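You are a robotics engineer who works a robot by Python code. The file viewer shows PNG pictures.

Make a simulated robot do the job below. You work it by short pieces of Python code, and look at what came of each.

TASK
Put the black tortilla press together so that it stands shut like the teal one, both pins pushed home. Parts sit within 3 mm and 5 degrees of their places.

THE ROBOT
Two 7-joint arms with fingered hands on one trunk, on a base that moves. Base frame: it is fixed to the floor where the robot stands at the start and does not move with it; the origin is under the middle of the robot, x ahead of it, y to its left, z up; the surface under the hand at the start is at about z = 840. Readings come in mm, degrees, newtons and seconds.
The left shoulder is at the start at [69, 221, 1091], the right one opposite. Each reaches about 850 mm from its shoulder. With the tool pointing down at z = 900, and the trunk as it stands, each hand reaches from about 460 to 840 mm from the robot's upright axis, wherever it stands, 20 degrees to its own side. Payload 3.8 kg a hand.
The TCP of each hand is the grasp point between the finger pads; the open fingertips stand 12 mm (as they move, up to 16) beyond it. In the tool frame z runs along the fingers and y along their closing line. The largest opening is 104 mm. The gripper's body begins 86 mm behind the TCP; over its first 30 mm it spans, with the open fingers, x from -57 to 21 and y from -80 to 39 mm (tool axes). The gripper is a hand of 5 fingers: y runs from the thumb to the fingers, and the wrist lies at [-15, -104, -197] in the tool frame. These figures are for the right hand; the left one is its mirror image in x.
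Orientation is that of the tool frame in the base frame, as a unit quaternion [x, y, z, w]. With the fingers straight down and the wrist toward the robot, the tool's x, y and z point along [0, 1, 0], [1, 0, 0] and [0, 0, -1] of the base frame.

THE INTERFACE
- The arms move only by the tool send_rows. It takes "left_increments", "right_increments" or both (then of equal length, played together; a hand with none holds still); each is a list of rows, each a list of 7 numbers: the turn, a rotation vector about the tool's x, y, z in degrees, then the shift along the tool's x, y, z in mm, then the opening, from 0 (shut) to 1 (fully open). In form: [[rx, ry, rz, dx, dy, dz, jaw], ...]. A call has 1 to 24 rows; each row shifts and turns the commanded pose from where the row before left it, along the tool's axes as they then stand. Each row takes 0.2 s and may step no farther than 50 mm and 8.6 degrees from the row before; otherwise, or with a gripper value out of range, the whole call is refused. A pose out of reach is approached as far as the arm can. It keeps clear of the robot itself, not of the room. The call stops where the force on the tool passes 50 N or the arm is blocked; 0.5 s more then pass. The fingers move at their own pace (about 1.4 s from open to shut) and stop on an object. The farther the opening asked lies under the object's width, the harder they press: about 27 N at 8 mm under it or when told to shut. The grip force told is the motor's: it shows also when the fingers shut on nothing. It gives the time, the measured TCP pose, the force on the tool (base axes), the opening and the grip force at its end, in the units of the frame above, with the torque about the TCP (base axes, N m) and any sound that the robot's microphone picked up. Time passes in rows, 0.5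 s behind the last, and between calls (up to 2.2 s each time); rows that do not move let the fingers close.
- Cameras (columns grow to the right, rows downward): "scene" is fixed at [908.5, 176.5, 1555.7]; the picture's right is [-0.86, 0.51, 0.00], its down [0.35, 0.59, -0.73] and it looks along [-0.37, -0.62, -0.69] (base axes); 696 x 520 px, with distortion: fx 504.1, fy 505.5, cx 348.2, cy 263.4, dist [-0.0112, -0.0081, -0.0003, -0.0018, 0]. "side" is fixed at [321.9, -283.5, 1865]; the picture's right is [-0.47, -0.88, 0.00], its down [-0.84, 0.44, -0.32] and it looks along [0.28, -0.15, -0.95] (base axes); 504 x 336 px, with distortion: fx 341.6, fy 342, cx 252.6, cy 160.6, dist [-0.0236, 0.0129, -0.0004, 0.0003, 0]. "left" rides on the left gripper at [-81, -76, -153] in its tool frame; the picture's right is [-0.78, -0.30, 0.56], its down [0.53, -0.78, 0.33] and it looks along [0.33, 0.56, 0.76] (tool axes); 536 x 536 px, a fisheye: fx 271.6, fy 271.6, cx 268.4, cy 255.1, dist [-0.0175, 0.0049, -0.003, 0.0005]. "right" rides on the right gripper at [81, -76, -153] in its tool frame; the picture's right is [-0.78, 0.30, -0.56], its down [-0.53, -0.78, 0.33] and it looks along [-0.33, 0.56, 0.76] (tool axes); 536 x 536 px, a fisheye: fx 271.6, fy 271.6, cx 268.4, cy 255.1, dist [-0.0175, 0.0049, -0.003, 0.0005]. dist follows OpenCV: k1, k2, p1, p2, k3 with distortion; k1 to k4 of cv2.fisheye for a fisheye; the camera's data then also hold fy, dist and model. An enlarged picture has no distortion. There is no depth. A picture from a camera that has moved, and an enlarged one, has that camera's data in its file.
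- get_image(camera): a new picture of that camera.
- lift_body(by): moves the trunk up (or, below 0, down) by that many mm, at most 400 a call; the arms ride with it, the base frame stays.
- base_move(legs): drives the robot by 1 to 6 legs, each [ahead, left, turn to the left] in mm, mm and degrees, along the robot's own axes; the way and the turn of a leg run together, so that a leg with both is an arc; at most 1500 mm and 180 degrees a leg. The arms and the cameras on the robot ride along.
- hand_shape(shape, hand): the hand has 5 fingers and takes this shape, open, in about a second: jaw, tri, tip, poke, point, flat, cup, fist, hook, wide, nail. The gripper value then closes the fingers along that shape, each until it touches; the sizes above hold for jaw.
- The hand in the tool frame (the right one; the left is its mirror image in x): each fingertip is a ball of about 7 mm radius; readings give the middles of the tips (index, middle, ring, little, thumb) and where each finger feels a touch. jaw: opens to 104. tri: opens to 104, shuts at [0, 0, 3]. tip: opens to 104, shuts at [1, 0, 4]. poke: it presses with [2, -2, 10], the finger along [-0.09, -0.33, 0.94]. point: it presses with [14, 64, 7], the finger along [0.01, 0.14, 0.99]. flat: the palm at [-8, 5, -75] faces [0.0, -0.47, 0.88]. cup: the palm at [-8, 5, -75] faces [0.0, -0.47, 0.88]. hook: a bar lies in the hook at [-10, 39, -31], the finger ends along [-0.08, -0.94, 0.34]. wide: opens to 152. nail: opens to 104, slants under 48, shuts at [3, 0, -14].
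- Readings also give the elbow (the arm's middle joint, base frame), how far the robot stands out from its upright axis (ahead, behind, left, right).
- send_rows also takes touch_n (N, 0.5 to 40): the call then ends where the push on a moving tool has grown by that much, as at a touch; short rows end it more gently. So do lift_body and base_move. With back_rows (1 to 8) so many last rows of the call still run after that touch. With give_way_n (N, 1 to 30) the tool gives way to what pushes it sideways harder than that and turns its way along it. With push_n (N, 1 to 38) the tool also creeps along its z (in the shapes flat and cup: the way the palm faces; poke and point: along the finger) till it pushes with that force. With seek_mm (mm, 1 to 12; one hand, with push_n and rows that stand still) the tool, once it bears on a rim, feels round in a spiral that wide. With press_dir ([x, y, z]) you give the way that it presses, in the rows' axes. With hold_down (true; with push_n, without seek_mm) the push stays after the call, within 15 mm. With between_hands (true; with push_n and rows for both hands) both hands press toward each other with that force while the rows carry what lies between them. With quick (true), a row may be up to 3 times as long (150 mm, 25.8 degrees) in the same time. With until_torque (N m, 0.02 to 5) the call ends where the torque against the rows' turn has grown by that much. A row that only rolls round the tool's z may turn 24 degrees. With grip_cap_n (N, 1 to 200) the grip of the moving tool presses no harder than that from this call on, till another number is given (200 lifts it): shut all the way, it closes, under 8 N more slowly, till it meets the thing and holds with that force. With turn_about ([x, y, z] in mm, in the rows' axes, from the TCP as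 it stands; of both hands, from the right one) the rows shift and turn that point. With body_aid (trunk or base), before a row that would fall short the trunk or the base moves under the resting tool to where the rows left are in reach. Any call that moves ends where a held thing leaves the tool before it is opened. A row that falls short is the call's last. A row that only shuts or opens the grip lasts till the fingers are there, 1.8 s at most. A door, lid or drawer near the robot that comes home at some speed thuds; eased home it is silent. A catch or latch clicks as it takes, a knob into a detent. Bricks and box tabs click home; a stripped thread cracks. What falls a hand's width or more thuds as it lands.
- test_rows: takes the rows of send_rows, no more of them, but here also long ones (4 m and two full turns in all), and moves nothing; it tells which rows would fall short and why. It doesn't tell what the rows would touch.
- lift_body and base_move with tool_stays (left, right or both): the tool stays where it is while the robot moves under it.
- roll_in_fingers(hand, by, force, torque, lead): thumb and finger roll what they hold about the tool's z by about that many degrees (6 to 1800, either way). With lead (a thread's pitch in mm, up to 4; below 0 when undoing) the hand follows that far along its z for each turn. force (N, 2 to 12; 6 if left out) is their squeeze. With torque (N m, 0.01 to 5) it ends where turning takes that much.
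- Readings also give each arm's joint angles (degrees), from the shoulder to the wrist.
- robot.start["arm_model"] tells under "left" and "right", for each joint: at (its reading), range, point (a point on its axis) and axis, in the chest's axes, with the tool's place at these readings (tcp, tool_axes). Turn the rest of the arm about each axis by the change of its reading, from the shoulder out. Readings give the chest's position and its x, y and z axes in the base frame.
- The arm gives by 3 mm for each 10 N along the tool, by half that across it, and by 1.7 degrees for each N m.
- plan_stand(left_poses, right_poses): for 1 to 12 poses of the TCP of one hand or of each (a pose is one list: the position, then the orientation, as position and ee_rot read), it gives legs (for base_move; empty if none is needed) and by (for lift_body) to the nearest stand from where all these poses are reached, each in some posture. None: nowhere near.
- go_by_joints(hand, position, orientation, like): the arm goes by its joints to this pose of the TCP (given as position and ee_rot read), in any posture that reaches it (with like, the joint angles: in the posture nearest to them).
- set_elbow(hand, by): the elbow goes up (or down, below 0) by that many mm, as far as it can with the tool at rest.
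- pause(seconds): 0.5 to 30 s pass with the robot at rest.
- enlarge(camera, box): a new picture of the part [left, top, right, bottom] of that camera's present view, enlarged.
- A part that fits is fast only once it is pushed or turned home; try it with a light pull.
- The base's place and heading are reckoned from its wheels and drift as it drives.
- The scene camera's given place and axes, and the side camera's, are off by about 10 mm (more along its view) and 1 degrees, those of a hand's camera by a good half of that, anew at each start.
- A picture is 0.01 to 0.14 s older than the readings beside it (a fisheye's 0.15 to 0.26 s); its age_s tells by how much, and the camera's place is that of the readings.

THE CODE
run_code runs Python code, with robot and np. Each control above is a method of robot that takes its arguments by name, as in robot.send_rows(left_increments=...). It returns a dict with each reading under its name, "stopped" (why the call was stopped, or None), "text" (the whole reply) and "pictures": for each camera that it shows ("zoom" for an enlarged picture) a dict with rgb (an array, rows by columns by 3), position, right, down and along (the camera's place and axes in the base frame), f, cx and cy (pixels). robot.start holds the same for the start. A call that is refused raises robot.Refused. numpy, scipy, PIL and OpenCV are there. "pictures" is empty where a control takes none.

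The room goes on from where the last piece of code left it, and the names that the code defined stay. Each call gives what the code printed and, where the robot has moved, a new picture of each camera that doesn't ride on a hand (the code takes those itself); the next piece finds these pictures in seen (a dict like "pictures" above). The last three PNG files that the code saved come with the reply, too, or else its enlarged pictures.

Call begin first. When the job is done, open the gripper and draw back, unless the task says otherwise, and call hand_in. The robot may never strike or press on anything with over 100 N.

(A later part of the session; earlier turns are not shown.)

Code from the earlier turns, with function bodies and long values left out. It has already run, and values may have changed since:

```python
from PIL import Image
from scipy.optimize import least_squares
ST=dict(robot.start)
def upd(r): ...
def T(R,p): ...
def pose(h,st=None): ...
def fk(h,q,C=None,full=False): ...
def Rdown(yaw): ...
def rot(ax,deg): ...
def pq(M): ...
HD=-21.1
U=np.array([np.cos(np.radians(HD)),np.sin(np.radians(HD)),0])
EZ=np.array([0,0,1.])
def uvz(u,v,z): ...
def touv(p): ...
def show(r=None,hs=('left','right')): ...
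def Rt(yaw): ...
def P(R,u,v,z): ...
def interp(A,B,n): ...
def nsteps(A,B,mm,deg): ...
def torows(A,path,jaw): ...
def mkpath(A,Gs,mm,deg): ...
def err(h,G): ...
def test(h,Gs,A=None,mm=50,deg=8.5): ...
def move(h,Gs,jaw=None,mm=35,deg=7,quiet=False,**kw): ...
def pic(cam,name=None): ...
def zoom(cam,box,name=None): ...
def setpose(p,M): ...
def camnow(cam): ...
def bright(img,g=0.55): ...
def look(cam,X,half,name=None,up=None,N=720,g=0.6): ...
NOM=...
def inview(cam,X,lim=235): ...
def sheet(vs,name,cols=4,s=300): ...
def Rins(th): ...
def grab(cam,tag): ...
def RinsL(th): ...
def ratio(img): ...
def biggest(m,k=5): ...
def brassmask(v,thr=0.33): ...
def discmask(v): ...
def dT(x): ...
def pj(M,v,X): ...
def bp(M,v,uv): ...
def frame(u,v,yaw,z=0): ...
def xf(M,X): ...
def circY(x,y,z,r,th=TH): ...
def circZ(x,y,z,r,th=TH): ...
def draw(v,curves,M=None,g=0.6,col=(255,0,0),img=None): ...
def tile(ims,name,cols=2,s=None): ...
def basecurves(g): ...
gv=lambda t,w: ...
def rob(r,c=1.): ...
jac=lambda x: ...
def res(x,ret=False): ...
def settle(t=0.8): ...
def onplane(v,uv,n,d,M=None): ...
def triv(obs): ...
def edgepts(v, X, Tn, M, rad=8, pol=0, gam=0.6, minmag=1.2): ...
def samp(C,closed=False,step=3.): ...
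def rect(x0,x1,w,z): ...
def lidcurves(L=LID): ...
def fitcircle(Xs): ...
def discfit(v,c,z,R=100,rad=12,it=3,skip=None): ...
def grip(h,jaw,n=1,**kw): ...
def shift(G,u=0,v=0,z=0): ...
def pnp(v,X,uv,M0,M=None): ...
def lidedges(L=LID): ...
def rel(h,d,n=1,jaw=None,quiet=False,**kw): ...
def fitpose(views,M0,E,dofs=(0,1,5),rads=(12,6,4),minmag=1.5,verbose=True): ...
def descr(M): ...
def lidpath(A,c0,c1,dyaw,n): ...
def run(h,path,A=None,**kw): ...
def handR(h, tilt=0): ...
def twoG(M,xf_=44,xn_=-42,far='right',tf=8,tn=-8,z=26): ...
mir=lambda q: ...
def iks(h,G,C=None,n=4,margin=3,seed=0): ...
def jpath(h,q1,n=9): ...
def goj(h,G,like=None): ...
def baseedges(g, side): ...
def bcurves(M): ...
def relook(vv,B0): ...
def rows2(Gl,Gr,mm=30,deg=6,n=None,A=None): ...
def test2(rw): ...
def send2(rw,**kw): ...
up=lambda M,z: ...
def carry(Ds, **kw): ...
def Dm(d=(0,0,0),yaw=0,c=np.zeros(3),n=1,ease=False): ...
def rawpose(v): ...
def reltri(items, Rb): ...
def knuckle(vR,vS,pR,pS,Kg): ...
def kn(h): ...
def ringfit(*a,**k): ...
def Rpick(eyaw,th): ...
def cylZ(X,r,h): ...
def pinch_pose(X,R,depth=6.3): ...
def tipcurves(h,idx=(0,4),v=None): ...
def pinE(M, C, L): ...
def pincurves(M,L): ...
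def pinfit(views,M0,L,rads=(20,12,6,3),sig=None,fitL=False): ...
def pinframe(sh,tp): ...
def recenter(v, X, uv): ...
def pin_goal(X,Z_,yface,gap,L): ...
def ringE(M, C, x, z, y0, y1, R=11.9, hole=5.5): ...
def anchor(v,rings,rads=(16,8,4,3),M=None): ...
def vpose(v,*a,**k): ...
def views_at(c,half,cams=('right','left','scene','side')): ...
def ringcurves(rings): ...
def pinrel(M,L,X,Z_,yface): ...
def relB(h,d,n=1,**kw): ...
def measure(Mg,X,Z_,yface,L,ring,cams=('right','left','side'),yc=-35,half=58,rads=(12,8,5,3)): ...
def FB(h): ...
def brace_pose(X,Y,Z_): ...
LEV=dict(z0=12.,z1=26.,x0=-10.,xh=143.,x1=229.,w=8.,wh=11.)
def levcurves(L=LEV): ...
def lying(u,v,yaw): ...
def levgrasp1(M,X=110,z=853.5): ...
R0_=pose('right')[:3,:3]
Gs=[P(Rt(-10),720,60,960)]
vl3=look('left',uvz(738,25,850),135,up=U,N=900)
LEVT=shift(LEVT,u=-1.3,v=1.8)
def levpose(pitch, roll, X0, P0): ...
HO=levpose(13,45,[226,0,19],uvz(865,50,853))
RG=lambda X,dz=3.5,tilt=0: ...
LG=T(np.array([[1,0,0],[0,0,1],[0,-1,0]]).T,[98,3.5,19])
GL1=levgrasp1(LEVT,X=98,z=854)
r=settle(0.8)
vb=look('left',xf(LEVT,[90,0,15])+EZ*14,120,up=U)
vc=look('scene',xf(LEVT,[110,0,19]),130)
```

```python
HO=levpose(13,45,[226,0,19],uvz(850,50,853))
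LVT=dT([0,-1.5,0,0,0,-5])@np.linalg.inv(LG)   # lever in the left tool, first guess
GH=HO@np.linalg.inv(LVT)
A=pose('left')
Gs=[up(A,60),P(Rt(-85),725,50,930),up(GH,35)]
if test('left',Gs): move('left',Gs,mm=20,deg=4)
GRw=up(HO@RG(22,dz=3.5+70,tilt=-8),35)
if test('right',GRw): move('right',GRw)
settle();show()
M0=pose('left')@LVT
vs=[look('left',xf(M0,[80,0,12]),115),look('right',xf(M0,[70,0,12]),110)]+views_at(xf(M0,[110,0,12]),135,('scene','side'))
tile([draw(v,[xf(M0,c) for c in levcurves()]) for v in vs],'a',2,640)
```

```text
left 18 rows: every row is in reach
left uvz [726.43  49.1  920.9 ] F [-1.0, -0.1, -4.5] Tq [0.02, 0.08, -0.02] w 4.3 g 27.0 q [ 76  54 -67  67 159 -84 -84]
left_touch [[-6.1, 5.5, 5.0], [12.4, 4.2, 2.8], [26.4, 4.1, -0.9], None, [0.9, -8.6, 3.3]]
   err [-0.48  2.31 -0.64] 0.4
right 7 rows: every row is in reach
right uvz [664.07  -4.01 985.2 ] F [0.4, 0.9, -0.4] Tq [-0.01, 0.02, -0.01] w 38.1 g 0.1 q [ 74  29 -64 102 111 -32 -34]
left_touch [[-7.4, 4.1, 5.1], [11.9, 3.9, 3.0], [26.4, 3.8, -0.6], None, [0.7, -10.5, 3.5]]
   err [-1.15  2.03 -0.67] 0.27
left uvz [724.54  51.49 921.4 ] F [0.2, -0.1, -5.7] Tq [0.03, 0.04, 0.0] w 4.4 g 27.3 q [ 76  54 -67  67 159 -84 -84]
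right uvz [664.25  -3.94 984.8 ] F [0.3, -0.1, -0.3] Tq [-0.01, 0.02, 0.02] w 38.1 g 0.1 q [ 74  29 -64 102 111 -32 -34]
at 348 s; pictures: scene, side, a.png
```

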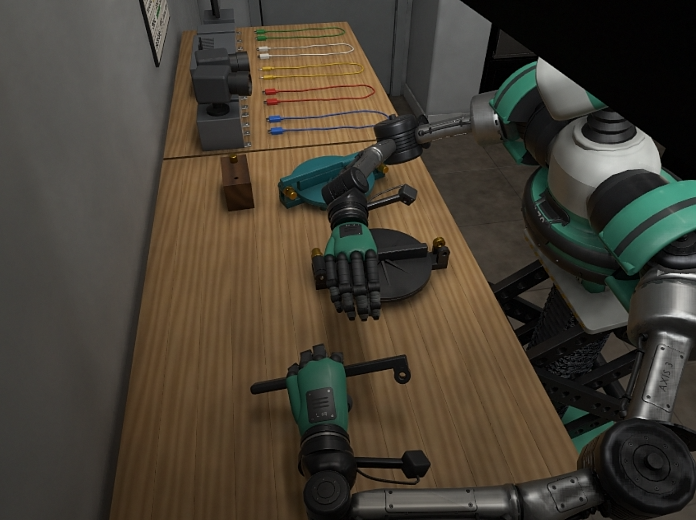

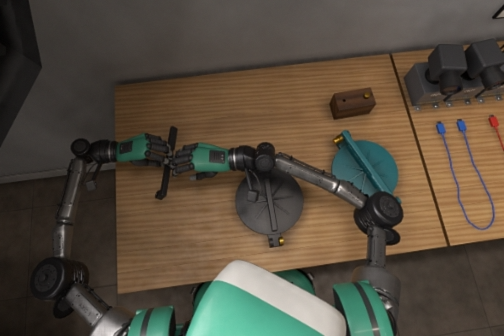

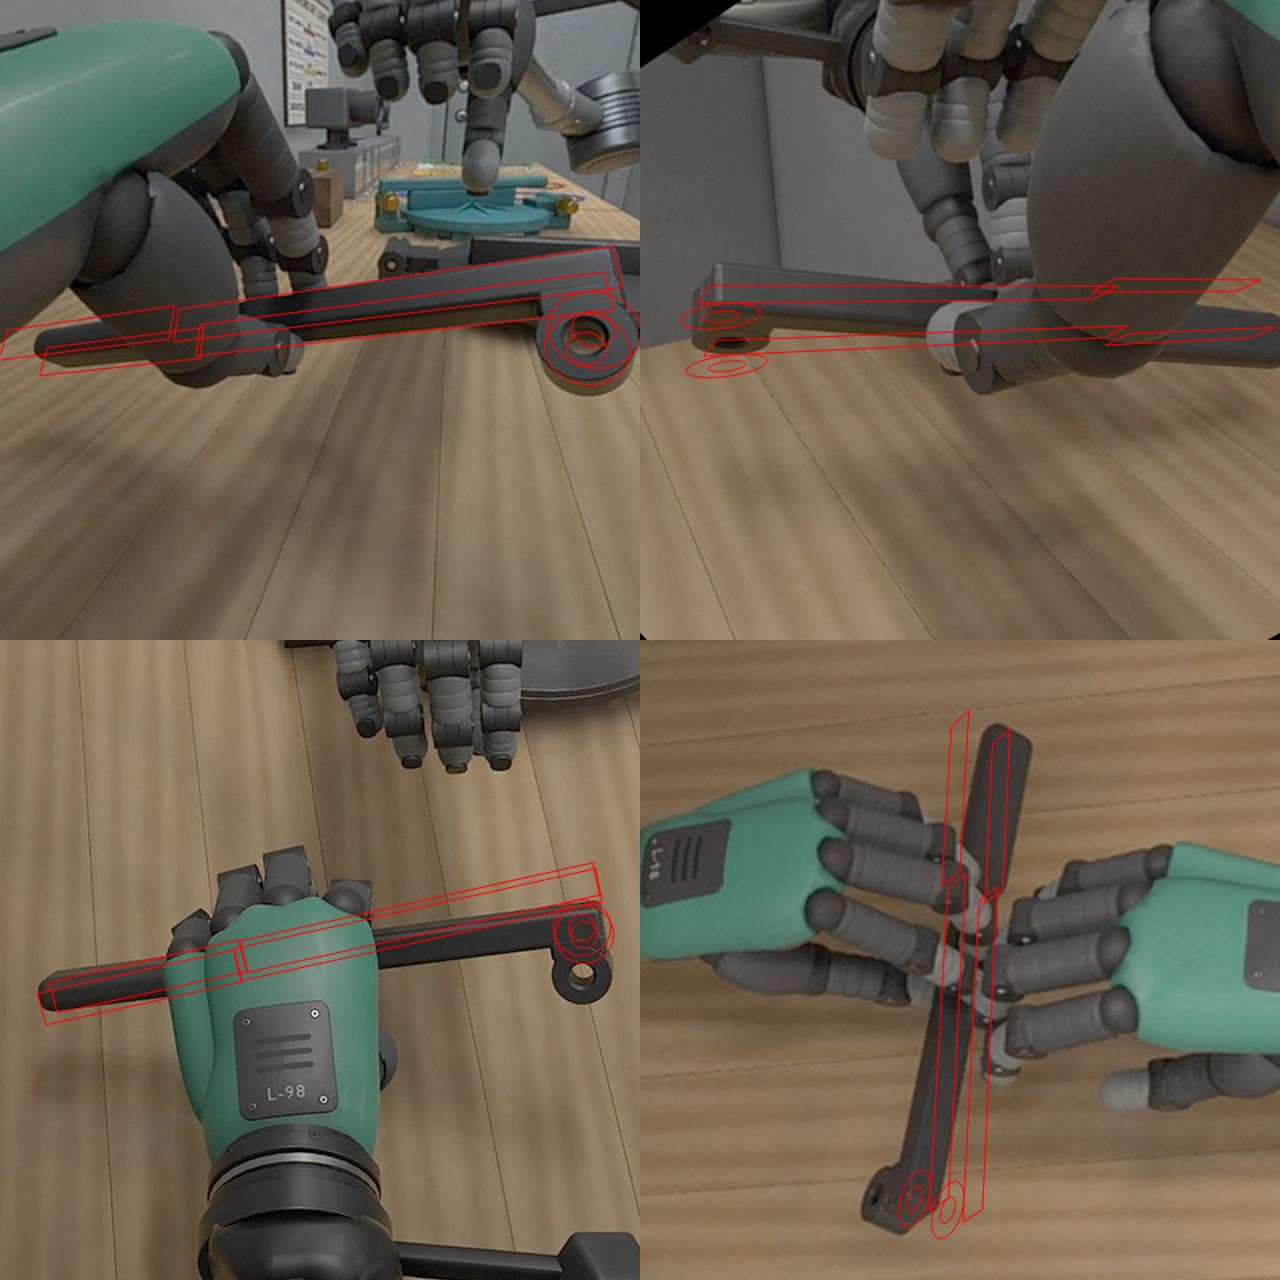

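```python
def ptfit(items,M0,sc=1.,sig=None):
    # items: (view, [(model point, pixel), ...])
    Cs=[vpose(v) for v,_ in items];sig=np.array(sig or [{'right':1.,'left':1.,'scene':4,'side':5}[v['cam']] for v,_ in items])
    def cam(i,o): C=Cs[i].copy();C[:3,3]+=C[:3,:2]@o;return C
    def f(p):
        M=M0@dT(p[:6]);o=p[6:].reshape(-1,2);out=[]
        for i,(v,pts) in enumerate(items):
            out.append((pj(cam(i,o[i]),v,xf(M,[a for a,b in pts]))-np.array([b for a,b in pts])*sc).ravel()/3)
        return np.concatenate(out+[(o/sig[:,None]).ravel()])
    o=least_squares(f,np.zeros(6+2*len(items)));M=M0@dT(o.x[:6]);print(descr(M),'res',np.abs(o.fun).max().round(1),'offs',o.x[6:])
    return M,[cam(i,o.x[6:].reshape(-1,2)[i]) for i in range(len(items))]
HP,HM,HE_=[0,8,0],[0,-8,0],[228,0,19]
items=[(vs[0],[(HP,(590,337)),(HE_,(37,346)),([-10,8,26],(612,252))]),(vs[1],[(HM,(91,341)),([-10,8,26],(75,265))]),(vs[2],[(HP,(582,335)),(HE_,(42,350)),([-10,8,26],(602,264))]),(vs[3],[(HP,(237,557)),(HE_,(368,92))])]
M1,Cs=ptfit(items,M0,720/640)
tile([draw(v,[xf(M1,c) for c in levcurves()],C) for v,C in zip(vs,Cs)],'a',2,560)
print(np.linalg.inv(pose('left'))@M1, touv(xf(M1,[226,0,19])))
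```

```text
uvz [630.69  79.4  928.52] yaw -6.19 pitch 13.04 roll 49.72 res 2.1 offs [-0.64  0.56 -1.32 -1.24 -1.65 -3.26 -1.62 -4.55]
[[  1.     0.08   0.01 -95.27]
 [ -0.01   0.1    1.   -21.61]
 [  0.08  -0.99   0.1   -9.83]
 [  0.     0.     0.     1.  ]] [850.76  40.95 889.48]
at 348 s; pictures: a.png
```

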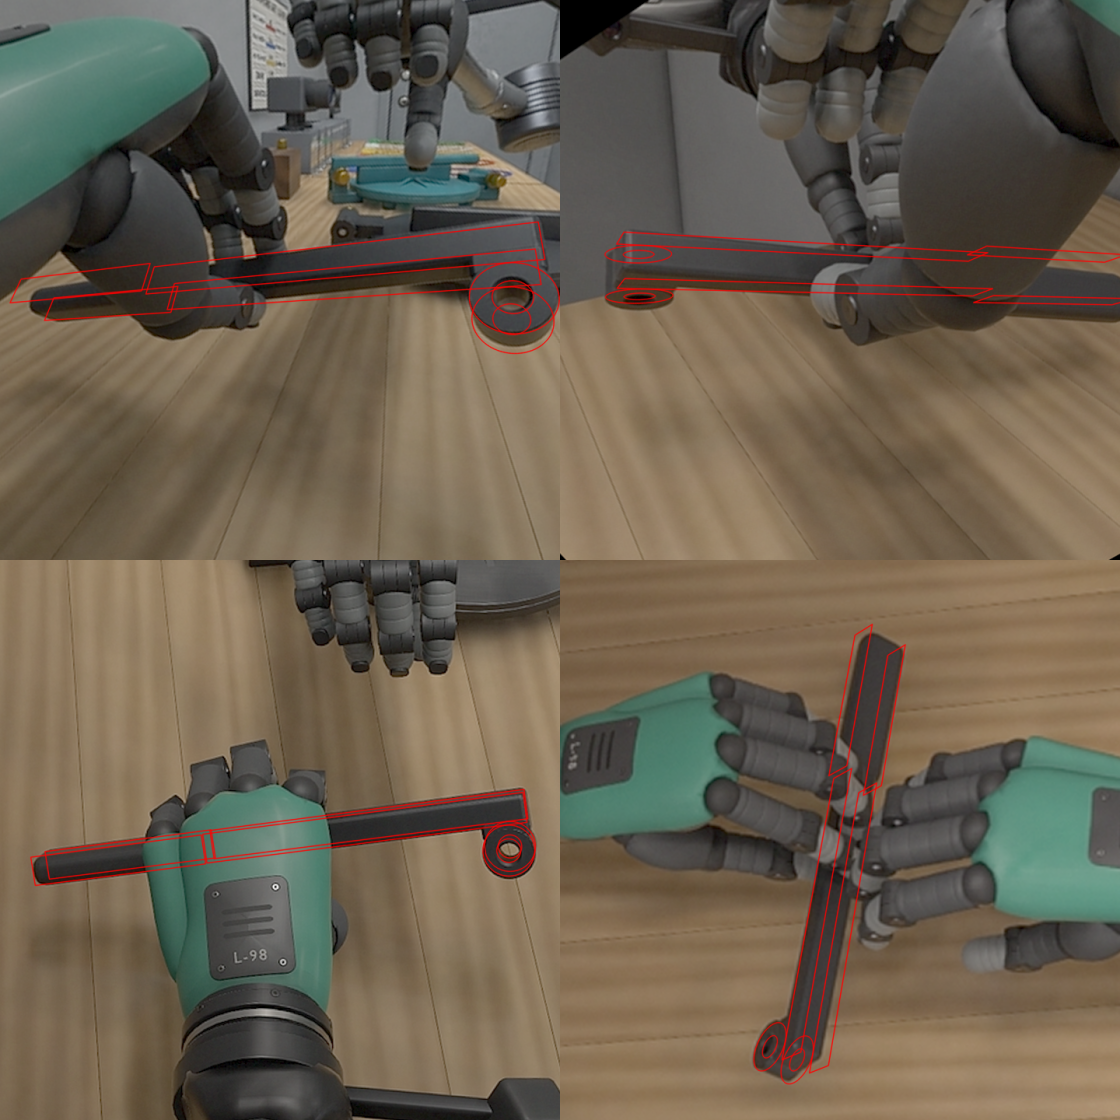

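```python
LVT=np.linalg.inv(pose('left'))@M1
r=rel('left',(0,0,-28),7,quiet=True);r=rel('left',(0,0,-11),8,touch_n=2.5);settle(0.5)
M0=pose('left')@LVT;M0=M0@dT([0,0,19,0,0,0])@dT([0,0,0,-3,0,0])@dT([0,0,-19,0,0,0]);print(descr(M0),touv(xf(M0,[226,0,19])))
G=M0@RG(18,dz=3.5+30,tilt=-8)
if test('right',G): move('right',G,mm=8,touch_n=3)
settle();show()
vs=[look('left',xf(M0,[40,0,12]),70),look('right',xf(M0,[30,0,15]),60)]+views_at(xf(M0,[110,0,12]),135,('scene','side'))
tile([draw(v,[xf(M0,c) for c in levcurves()]) for v in vs],'a',2,640)
```

```text
left uvz [725.26  50.47 883.6 ] F [-1.3, 0.3, -3.6] Tq [-0.06, -0.08, 0.03] w 4.1 g 26.6 q [ 62  48 -48  64 146 -88 -83]
left_touch [[-6.6, 4.4, 5.4], [10.9, 3.4, 2.1], [26.8, 5.2, -1.1], None, [0.2, -10.8, 3.1]]
uvz [631.09  77.7  889.49] yaw -6.29 pitch 12.80 roll 46.40 [851.53  39.56 852.19]
right 2 rows: every row is in reach
right uvz [650.99  38.22 919.9 ] F [0.0, -0.2, 0.8] Tq [0.02, -0.01, 0.0] w 38.1 g 0.2 q [ 73  27 -76 103  95 -15 -23]
left_touch [[-7.0, 4.9, 4.7], [10.8, 5.0, 2.9], [28.0, 4.5, -0.4], None, [0.1, -9.6, 2.6]]
   err [ 1.36 -1.11  0.91] 0.2
left uvz [725.29  50.38 883.6 ] F [-0.4, -0.9, -3.8] Tq [-0.07, -0.07, 0.0] w 4.0 g 26.7 q [ 62  48 -48  64 146 -88 -83]
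right uvz [650.9   38.18 920.1 ] F [-0.2, -0.2, 0.6] Tq [-0.03, 0.0, 0.03] w 38.1 g 0.1 q [ 73  27 -76 103  95 -15 -23]
at 356 s; pictures: scene, side, a.png
```

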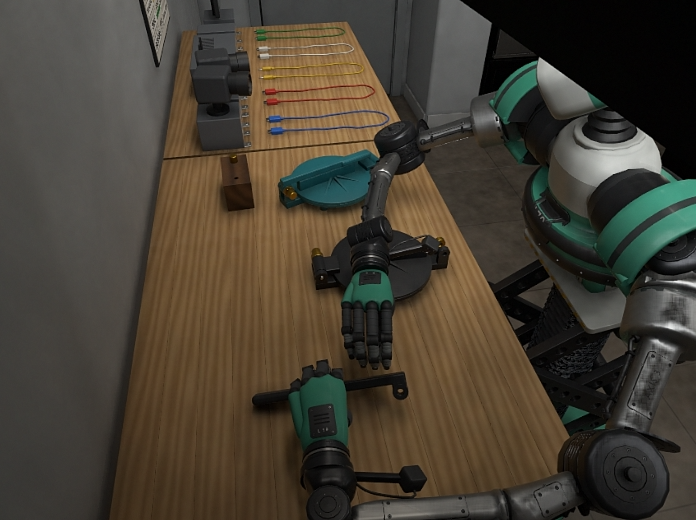

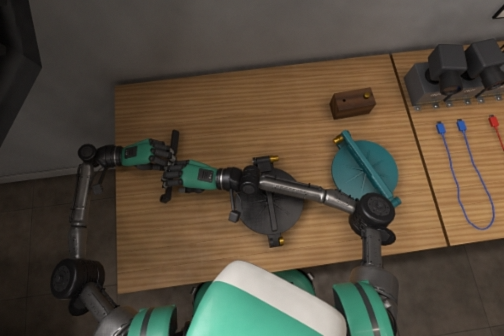

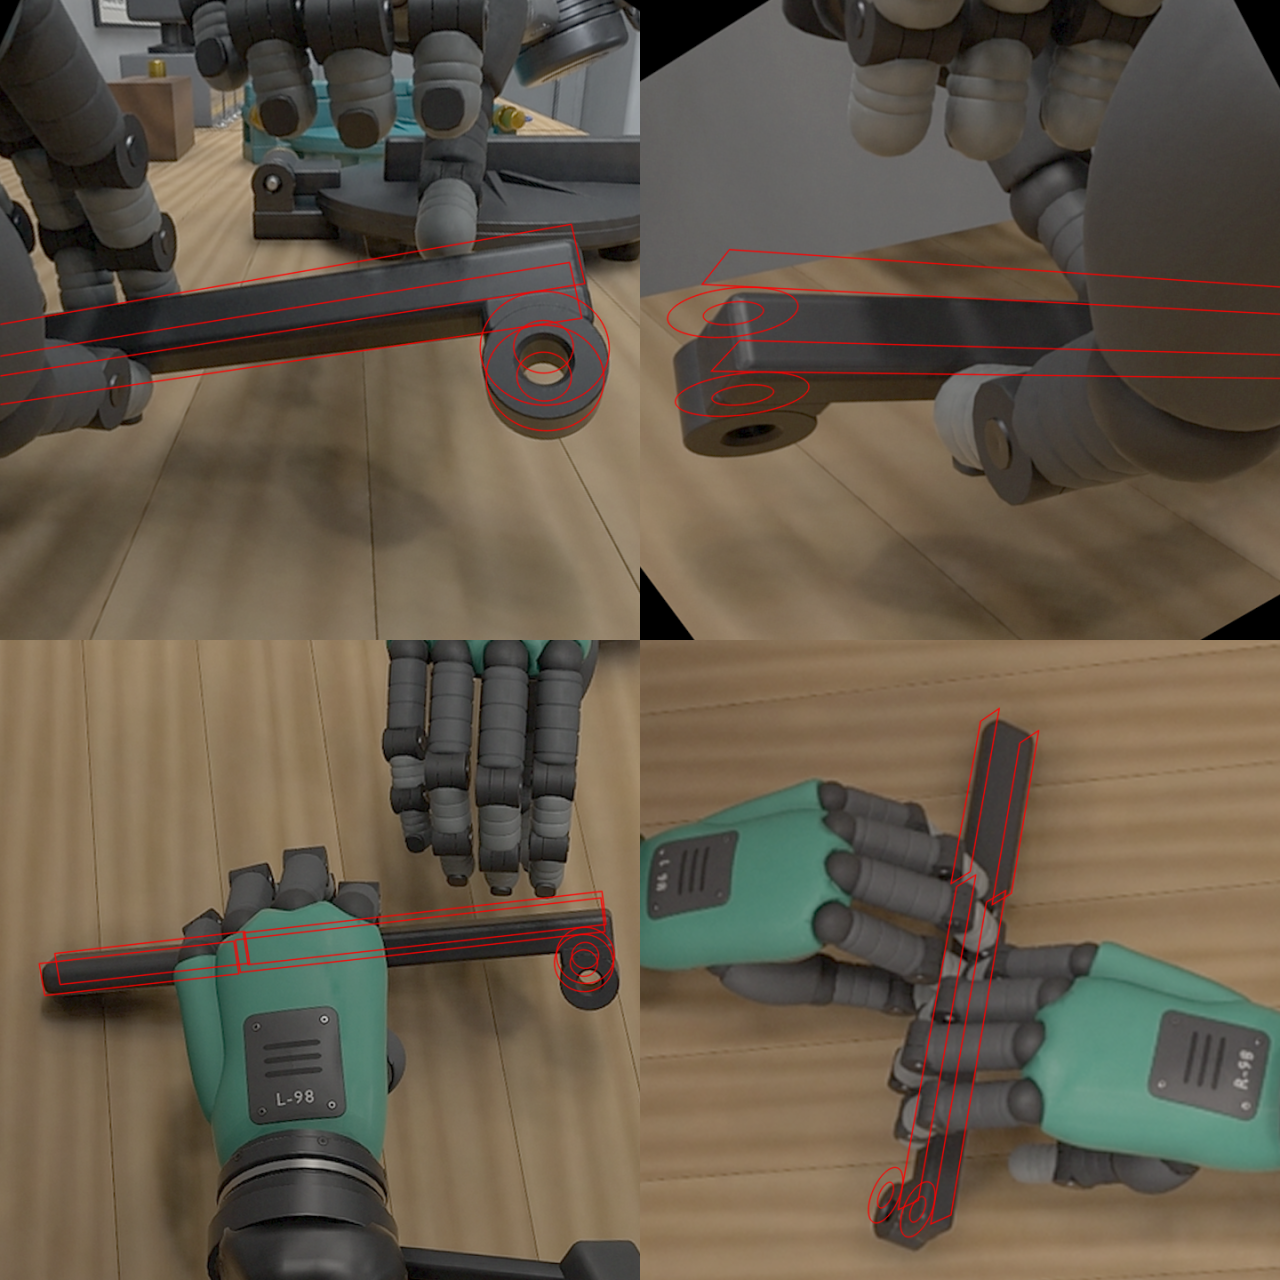

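```python
for w in(7,7.5,8):
    HP,HM=[0,w,0],[0,-w,0]
    items=[(vs[0],[(HP,(545,357)),([-10,w,26],(578,240)),([10,w,12],(485,301))]),(vs[1],[(HM,(109,433)),([-10,w,26],(92,294)),([-10,-w,26],(105,373))]),(vs[2],[(HP,(589,345)),(HE_,(44,338)),([-10,w,26],(609,270))]),(vs[3],[(HP,(246,565)),(HE_,(369,90))])]
    M1,Cs=ptfit(items,M0,720/640)
tile([draw(v,[xf(M1,c) for c in levcurves()],C) for v,C in zip(vs[:2],Cs)],'a',2,640)
print(touv(xf(M1,[226,0,19])),np.linalg.inv(M1)@pose('right'))
```

```text
uvz [629.63  73.13 885.2 ] yaw -6.50 pitch 10.57 roll 43.96 res 2.9 offs [-0.17  0.9  -0.58 -1.29 -0.59 -8.33  4.75 -2.31]
uvz [629.95  74.   885.13] yaw -6.42 pitch 10.48 roll 44.46 res 2.7 offs [-0.28  1.02 -0.61 -1.3  -0.82 -7.53  3.62 -2.68]
uvz [630.29  74.91 885.05] yaw -6.34 pitch 10.39 roll 44.94 res 2.6 offs [-0.41  1.17 -0.64 -1.32 -1.05 -6.68  2.46 -3.06]
[852.15  36.75 857.52] [[-0.99  0.03  0.11 17.82]
 [ 0.03  1.    0.02  3.25]
 [-0.11  0.02 -0.99 51.72]
 [ 0.    0.    0.    1.  ]]
at 356 s; pictures: a.png
```

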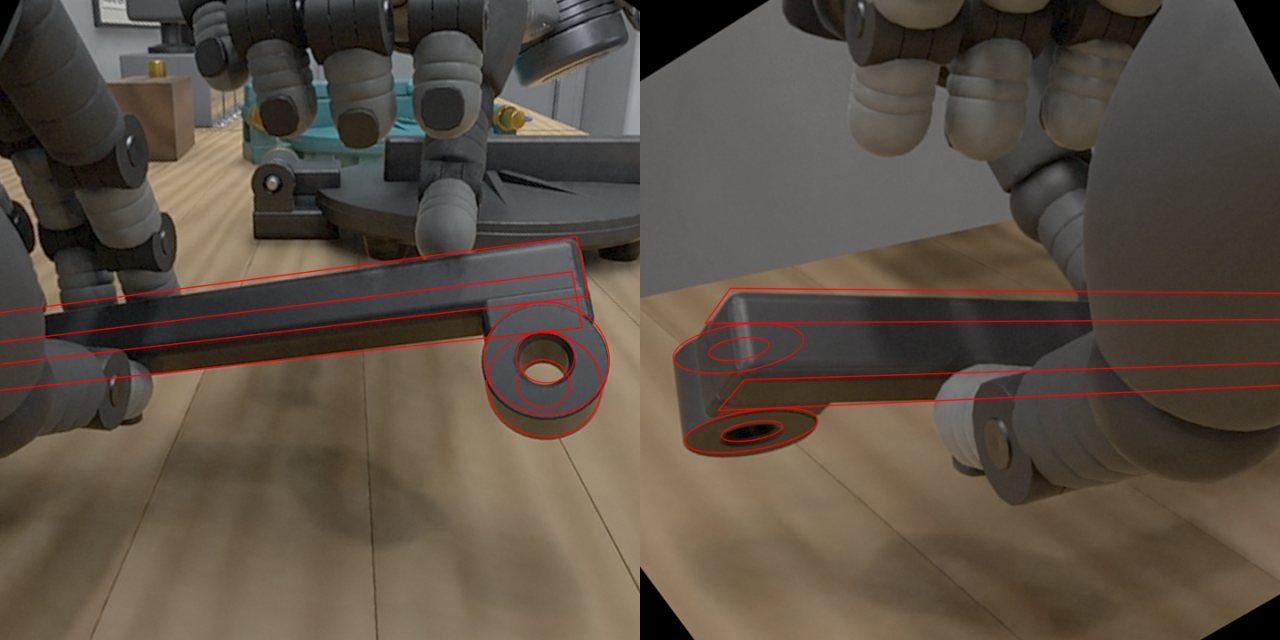

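```python
LEV.update(w=7.,z0=12.5,z1=26.5)
M1=M1@dT([0,0,0,0,0,0]);M1=T(rot(np.cross(EZ,M1[:3,0]),1.2)@M1[:3,:3],M1[:3,3]);print(descr(M1),touv(xf(M1,[226,0,19])))
G=M1@RG(14,dz=2.8,tilt=-5)
r=move('right',M1@RG(14,dz=20,tilt=-5),mm=4,touch_n=3)
r=move('right',G,mm=3,touch_n=3);settle();show()
vs=[look('left',xf(M1,[40,0,22]),60),look('right',xf(M1,[25,0,15]),50),look('scene',xf(M1,[60,0,30]),80)]
tile([bright(v['rgb']) for v in vs],'a',3,500)
```

```text
uvz [630.29  74.91 885.05] yaw -6.34 pitch 11.59 roll 44.94 [851.53  36.82 852.82]
right uvz [646.48  44.62 907.8 ] F [0.4, -0.1, -0.2] Tq [-0.02, 0.01, 0.01] w 38.1 g 0.0 q [ 70  25 -74 101 100 -18 -30]
left_touch [[-7.1, 5.1, 5.0], [9.7, 4.7, 3.1], [27.0, 5.7, -0.2], None, [0.0, -10.8, 3.0]]
   err [-0.09  0.78  1.47] 0.42
right uvz [644.53  58.02 897.6 ] F [0.2, 1.0, 0.4] Tq [0.0, -0.01, -0.02] w 38.1 g 0.0 q [ 70  22 -75  98  98 -18 -29]
left_touch [[-7.6, 5.2, 4.1], [9.7, 4.7, 3.6], [27.6, 4.5, -0.7], None, [-1.1, -10.3, 2.5]]
   err [ 0.77 -0.27 -0.25] 0.17
left uvz [725.27  50.16 883.7 ] F [0.4, -0.1, -3.2] Tq [-0.09, -0.11, -0.05] w 4.0 g 27.0 q [ 62  48 -48  64 146 -88 -83]
right uvz [644.8   57.59 897.7 ] F [0.4, -0.9, -0.1] Tq [0.0, 0.02, 0.01] w 38.1 g 0.1 q [ 70  22 -75  98  98 -18 -29]
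at 360 s; pictures: scene, side, a.png
```

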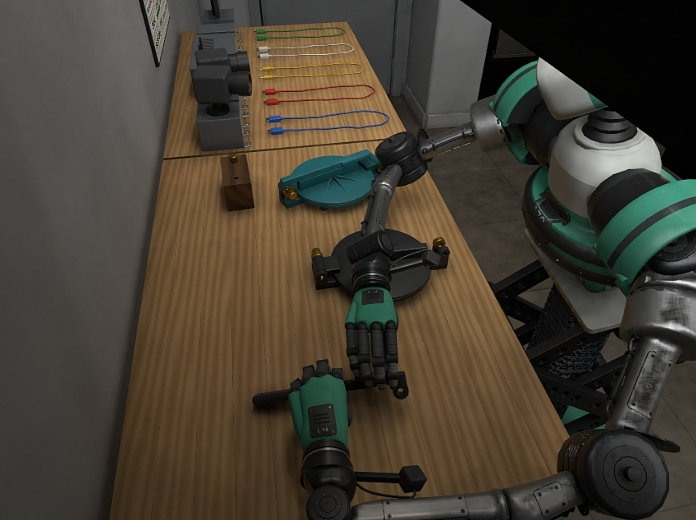

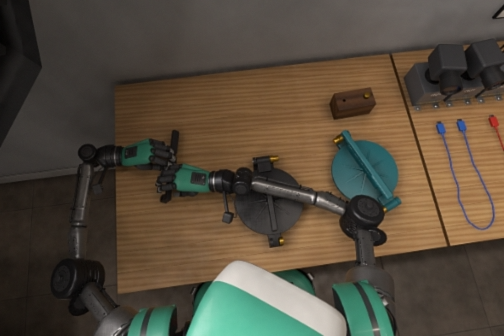

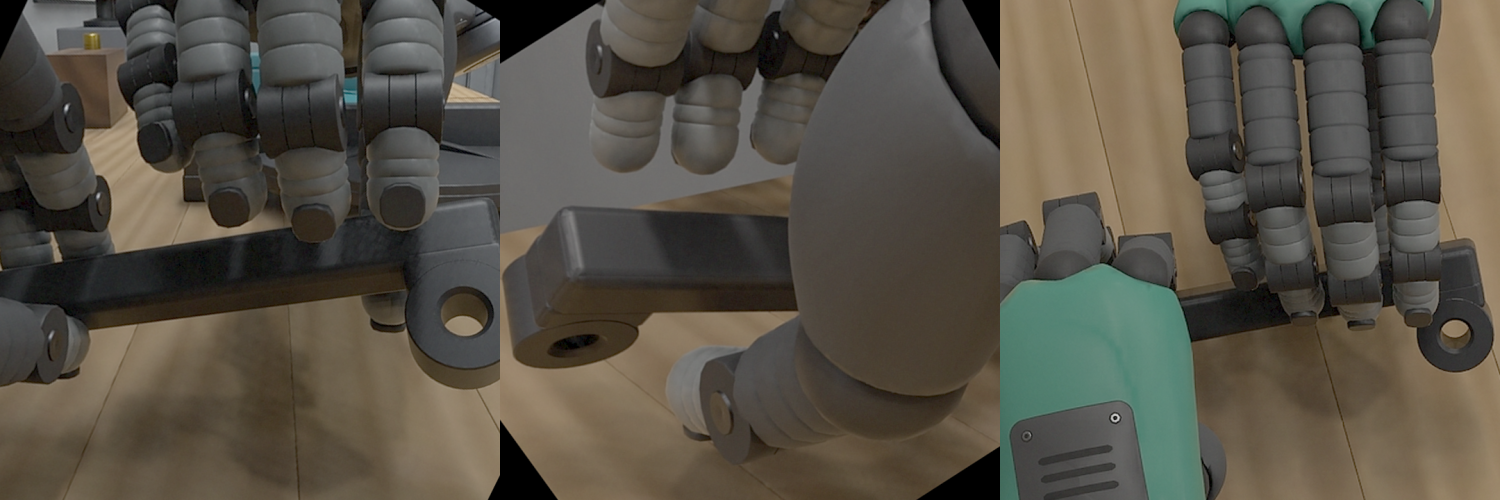

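```python
grip('right',0.0,3);r=settle(0.6);show(r)
vs=[look('left',xf(M1,[40,0,22]),60),look('right',xf(M1,[25,0,15]),50),look('scene',xf(M1,[60,0,30]),80)]
tile([bright(v['rgb']) for v in vs],'a',3,500)
```

```text
right uvz [644.12  57.97 897.3 ] F [-1.2, 0.4, 0.4] Tq [-0.07, -0.09, 0.1] w 7.3 g 27.0 q [ 70  22 -75  99  98 -18 -29]
left_touch [[-6.9, 3.7, 4.8], [10.5, 4.9, 3.2], [26.1, 5.0, -0.8], None, [-0.7, -10.1, 2.8]]
right_touch [[4.4, 6.5, 4.3], [-10.3, 5.8, 2.6], [-27.7, 6.5, 0.2], None, [-0.4, -10.1, 3.4]]
   tips [[4.9, 9.4, 4.6], [-9.5, 10.3, 3.9], [-27.4, 11.1, 1.4], [-43.2, 7.0, -13.2], [-0.2, -15.0, 2.9]]
left uvz [725.16  50.44 883.5 ] F [1.2, -0.2, -2.3] Tq [-0.05, -0.14, -0.06] w 4.0 g 26.8 q [ 62  48 -48  63 146 -88 -83]
right uvz [643.38  58.76 897.1 ] F [-1.0, 0.2, 0.3] Tq [-0.02, -0.14, 0.1] w 7.4 g 27.1 q [ 70  22 -75  98  98 -18 -30]
left_touch [[-7.7, 4.7, 4.0], [9.9, 5.2, 3.1], [27.3, 4.8, -1.7], None, [-0.7, -9.1, 3.3]]
right_touch [[3.0, 6.2, 3.8], [-10.3, 5.7, 2.1], [-27.4, 5.6, 0.0], None, [-0.1, -10.2, 3.4]]
at 362 s; pictures: scene, side, a.png
```

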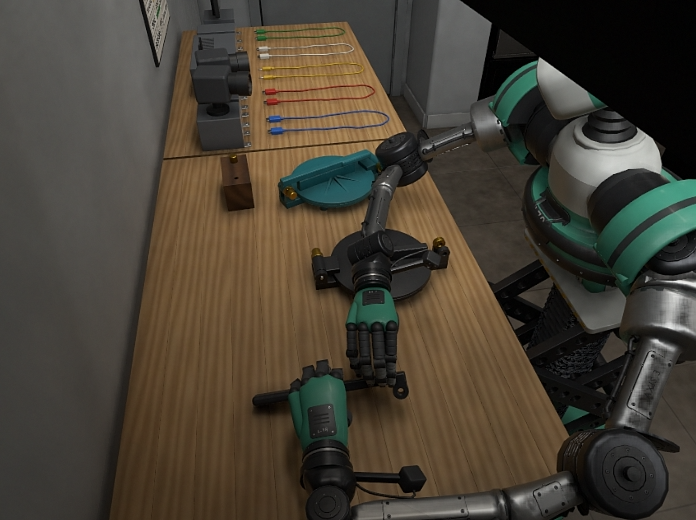

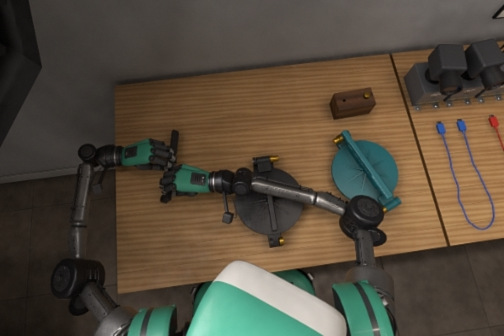

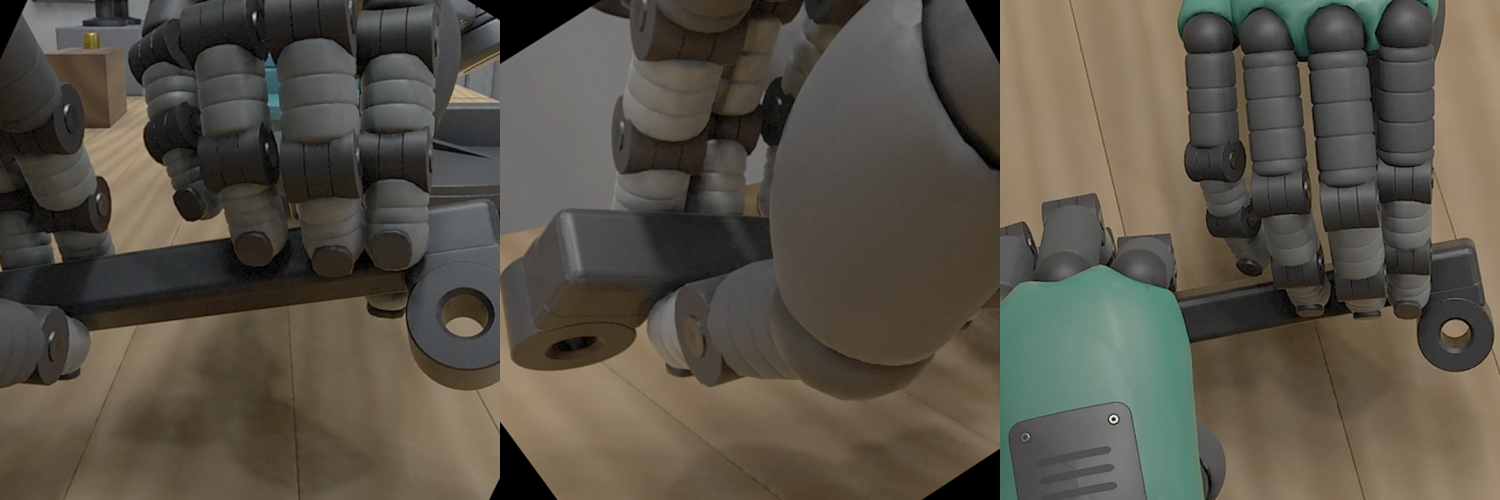

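```python
grip('left',0.12,2);r=grip('left',0.33,2);show(None,('right',))
A=pose('left');move('left',[A@dT([0,0,-35,0,0,0]),shift(A@dT([0,0,-70,0,0,0]),v=40,z=10)],mm=10)
settle(0.5);show()
vs=[look('left',xf(M1,[100,0,15]),140),look('right',xf(M1,[25,0,15]),50),look('scene',xf(M1,[110,0,20]),140)]
tile([draw(v,[xf(M1,c) for c in levcurves()]) for v in vs],'a',3,500)
```

```text
left uvz [724.75  49.85 882.4 ] F [0.2, 1.5, -0.6] Tq [-0.03, -0.02, -0.01] w 14.0 g 0.0 q [ 62  48 -48  64 145 -88 -82]
left_touch [None, None, None, None, [0.0, -10.3, 3.2]]
right_touch [[2.4, 5.9, 4.9], [-10.3, 5.2, 3.4], [-26.4, 6.2, 0.3], None, [0.1, -10.2, 3.4]]
   tips [[-6.5, 14.0, 4.2], [9.5, 12.4, 3.1], [26.7, 12.7, -0.7], [41.6, 15.1, -12.8], [-0.2, -16.5, 3.5]]
left uvz [724.85  49.57 882.6 ] F [0.5, 0.1, 0.8] Tq [-0.01, 0.01, -0.04] w 35.6 g 0.1 q [ 62  48 -48  64 146 -88 -82]
right_touch [[4.5, 3.8, 4.6], [-10.8, 4.7, 2.7], [-28.2, 5.1, -0.5], None, [0.3, -11.0, 3.1]]
   tips [[-6.6, 24.7, 4.1], [10.6, 23.6, 2.9], [26.5, 23.7, -0.4], [41.9, 27.3, -12.3], [0.0, -25.5, 3.1]]
right uvz [644.86  59.65 896.9 ] F [0.0, -0.4, 0.5] Tq [-0.03, -0.08, 0.06] w 7.0 g 26.9 q [ 70  22 -75  98  98 -18 -30]
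left uvz [736.83 140.48 940.6 ] F [-0.3, -0.9, -0.2] Tq [0.0, 0.01, -0.01] w 35.8 g 0.0 q [  73   47  -45   46  143 -105  -80]
right_touch [[4.3, 4.2, 4.0], [-11.2, 5.2, 4.5], [-28.2, 5.5, -0.1], None, [0.1, -11.1, 2.8]]
   err [-0.92 -1.49  0.33] 0.11
left uvz [736.64 140.4  940.9 ] F [0.7, -0.6, 0.2] Tq [-0.02, -0.01, -0.01] w 35.8 g 0.0 q [  73   47  -45   46  143 -105  -80]
right uvz [644.55  59.63 897.  ] F [0.6, 0.6, -0.2] Tq [-0.03, -0.05, 0.06] w 5.7 g 27.2 q [ 70  22 -75  98  98 -18 -30]
at 369 s; pictures: scene, side, a.png
```

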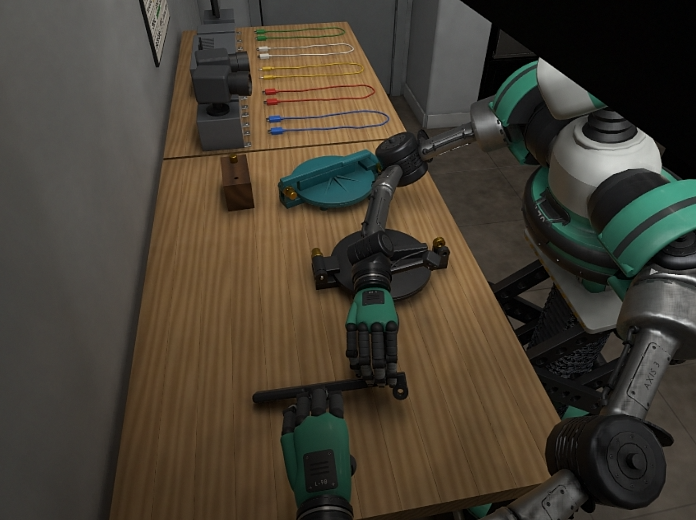

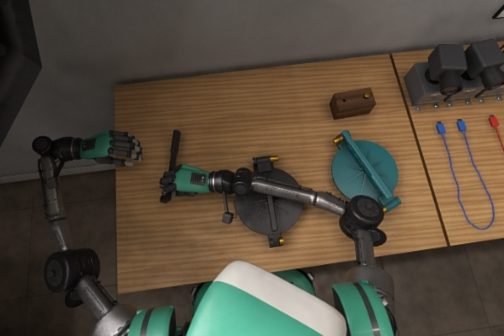

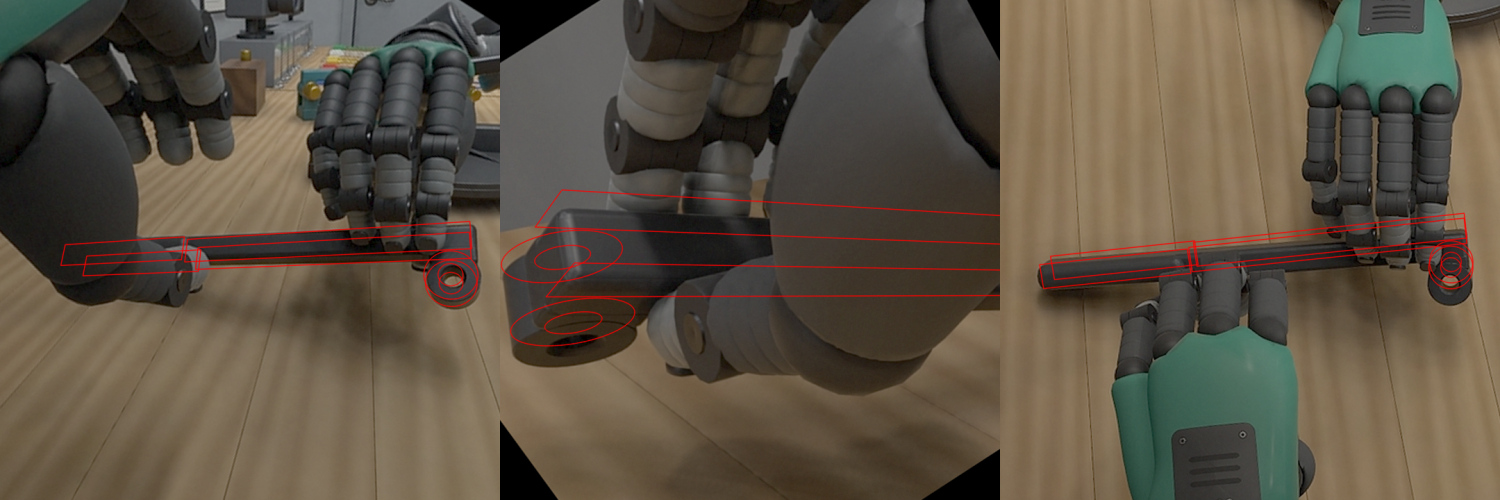

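```python
M,Pp,A=fk('right',ST['right_joint angles'],None,True);print(touv(Pp).round(),touv(ST['right_elbow']))
r=settle(1.0);print(r['text'])
vs=[look('left',uvz(600,-200,920),150),look('scene',uvz(590,-200,920),150)]
tile([bright(v['rgb']) for v in vs],'a',2,600)
```

```text
[[ 256. -300. 1090.]
 [ 256. -369. 1090.]
 [ 324. -402. 1046.]
 [ 497. -454.  946.]
 [ 557. -363.  942.]
 [ 631. -154.  963.]
 [ 639. -100.  954.]] [ 497.14 -456.97  946.5 ]
t: 370.0
left_position: [737.8, -134.1, 941.0]
left_ee_rot: [0.904, -0.165, -0.156, 0.361]
left_contact_force: [0.3, -0.2, -0.7]
left_mean force: [-0.23, -0.31, -0.34]
left_torque: [0.01, 0.0, -0.01]
left_width: 35.8
left_gripper_force: 0.0
left_shape: jaw
left_fingertips: [[-6.6, 24.7, 4.1], [10.6, 23.6, 2.9], [26.5, 23.7, -0.4], [41.9, 27.3, -12.3], [-0.4, -25.2, 2.6]]
left_joint angles: [73.0, 47.2, -44.6, 45.7, 143.2, -104.6, -80.2]
left_elbow: [520.8, 89.6, 1003.7]
right_position: [622.8, -176.3, 897.0]
right_ee_rot: [0.272, 0.884, 0.379, 0.04]
right_contact_force: [-0.7, -0.5, 0.3]
right_mean force: [0.0, 0.46, -0.16]
right_torque: [0.0, -0.1, 0.06]
right_width: 5.9
right_gripper_force: 27.2
right_shape: jaw
right_fingertips: [[3.8, 10.8, 4.1], [-11.1, 10.1, 4.1], [-28.3, 10.4, 0.7], [-43.2, 7.0, -13.2], [-0.2, -15.0, 2.9]]
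right_touch: [[4.1, 6.3, 4.1], [-10.6, 4.6, 4.1], [-28.4, 5.3, 0.4], -, [-0.1, -11.1, 3.4]]
right_joint angles: [69.9, 22.3, -75.1, 98.4, 98.1, -17.6, -29.7]
right_elbow: [299.3, -605.3, 946.5]
trunk travel left (down, up): [-173.0, 283.0]
robot x, y, heading: [123.4, -205.5, -21.1]
stands out: [626.0, 380.0, 547.0, 372.0]
chest position: [149.8, -216.3, 1097.7]
chest axes: [[0.9109, -0.3561, -0.2083], [0.3641, 0.9314, -0.0002], [0.1941, -0.0756, 0.9781]]
at 370 s; pictures: scene, side, a.png
```

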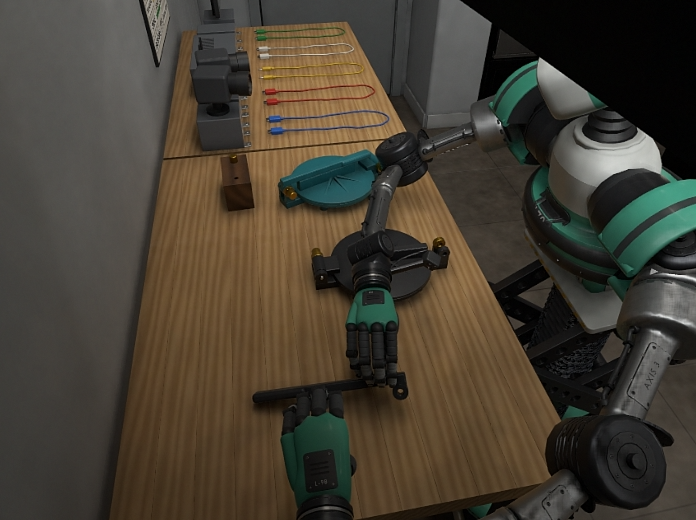

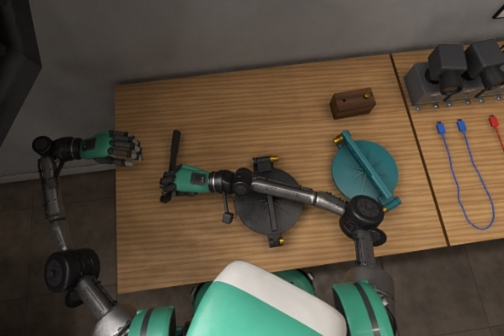

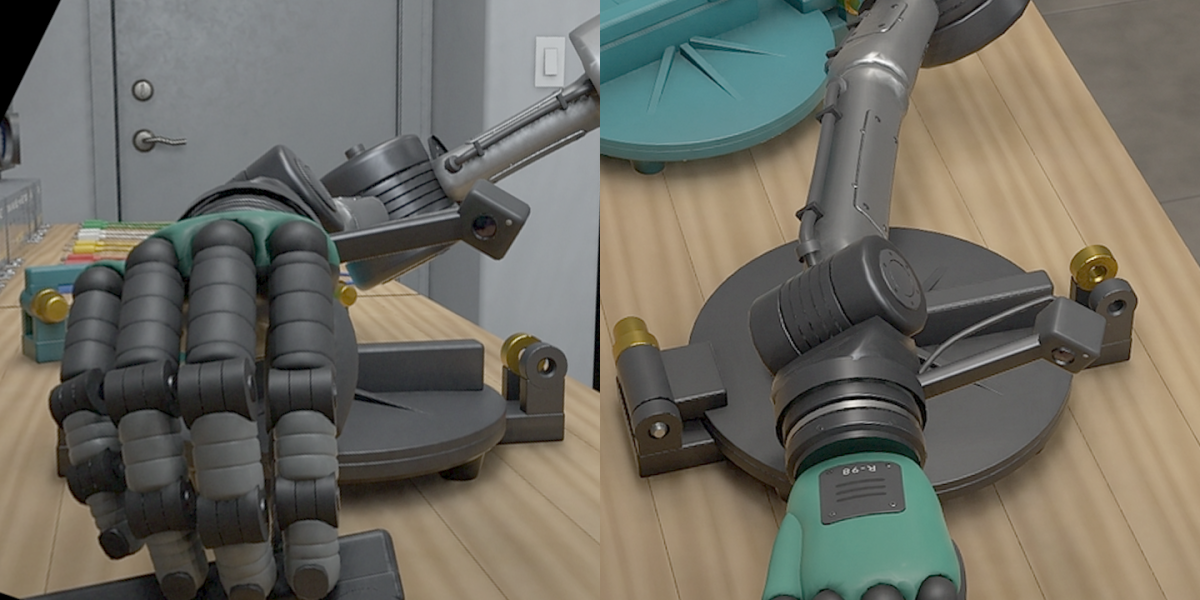

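```python
r=upd(robot.set_elbow(hand='right',by=90));show(r,('right',));print(touv(ST['right_elbow']))
move('left',P(RinsL(65),700,190,960))
Mc=M1@dT([0,-3.5,0,0,0,0]);LVR=np.linalg.inv(pose('right'))@Mc
end=xf(Mc,[226,0,19.5]);end[2]=851
def levp(pitch,roll,zend,yaw=-5.5):
    R=rot(EZ,HD+yaw)@rot([0,1,0],pitch)@rot([1,0,0],roll);e=end.copy();e[2]=zend;return T(R,e-R@np.array([226,0,19.5]))
pth=[levp(11-4*s,45*(1-s),851-3*s)@np.linalg.inv(LVR) for s in np.linspace(0,1,17)[1:]]
if test('right',[pth[7],pth[-1]]):
    r=run('right',pth);r=settle(0.6);show(r,('right',));print(touv(ST['right_elbow']))
    Mc=pose('right')@LVR
    vs=[look('left',xf(Mc,[70,0,15]),110),look('right',xf(Mc,[15,0,10]),50),look('scene',xf(Mc,[110,0,20]),140)]
    tile([draw(v,[xf(Mc,c) for c in levcurves()]) for v in vs],'a',3,500)
```

```text
right uvz [644.77  59.61 896.8 ] F [-0.2, 0.5, -0.4] Tq [-0.03, -0.05, 0.07] w 5.7 g 26.9 q [ 87  24 -94  98 151  -6 -69]
right_touch [[3.6, 5.7, 4.0], [-10.4, 4.5, 3.2], [-27.9, 4.6, 0.1], None, [-0.5, -11.2, 3.2]]
[ 521.76 -462.16 1010.8 ]
left uvz [699.59 189.77 959.3 ] F [1.0, -0.4, -0.5] Tq [0.01, 0.06, 0.0] w 35.9 g 0.1 q [ 55  94 -37 111 103 -52  25]
right_touch [[4.8, 6.0, 3.9], [-11.1, 5.0, 3.7], [-28.0, 5.0, 0.5], None, [0.4, -10.6, 2.8]]
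   err [0.41 0.23 0.7 ] 0.07
right 6 rows: every row is in reach
right uvz [639.15  57.23 873.7 ] F [-0.1, -0.4, -0.3] Tq [0.05, -0.1, 0.05] w 5.7 g 27.0 q [ 120   -1 -115   80  130  -35  -21]
right_touch [[4.8, 6.1, 4.6], [-12.0, 5.4, 4.1], [-28.4, 4.8, 1.6], None, [-0.8, -10.2, 2.7]]
right uvz [640.75  57.53 875.3 ] F [-0.3, -0.6, 0.2] Tq [0.04, -0.01, 0.04] w 5.7 g 27.4 q [ 121   -1 -115   81  130  -35  -21]
right_touch [[4.0, 6.0, 4.0], [-12.7, 5.1, 3.9], [-28.6, 4.9, -0.3], None, [-0.7, -10.5, 2.4]]
[ 534.68 -339.8  1173.1 ]
at 379 s; pictures: scene, side, a.png
```

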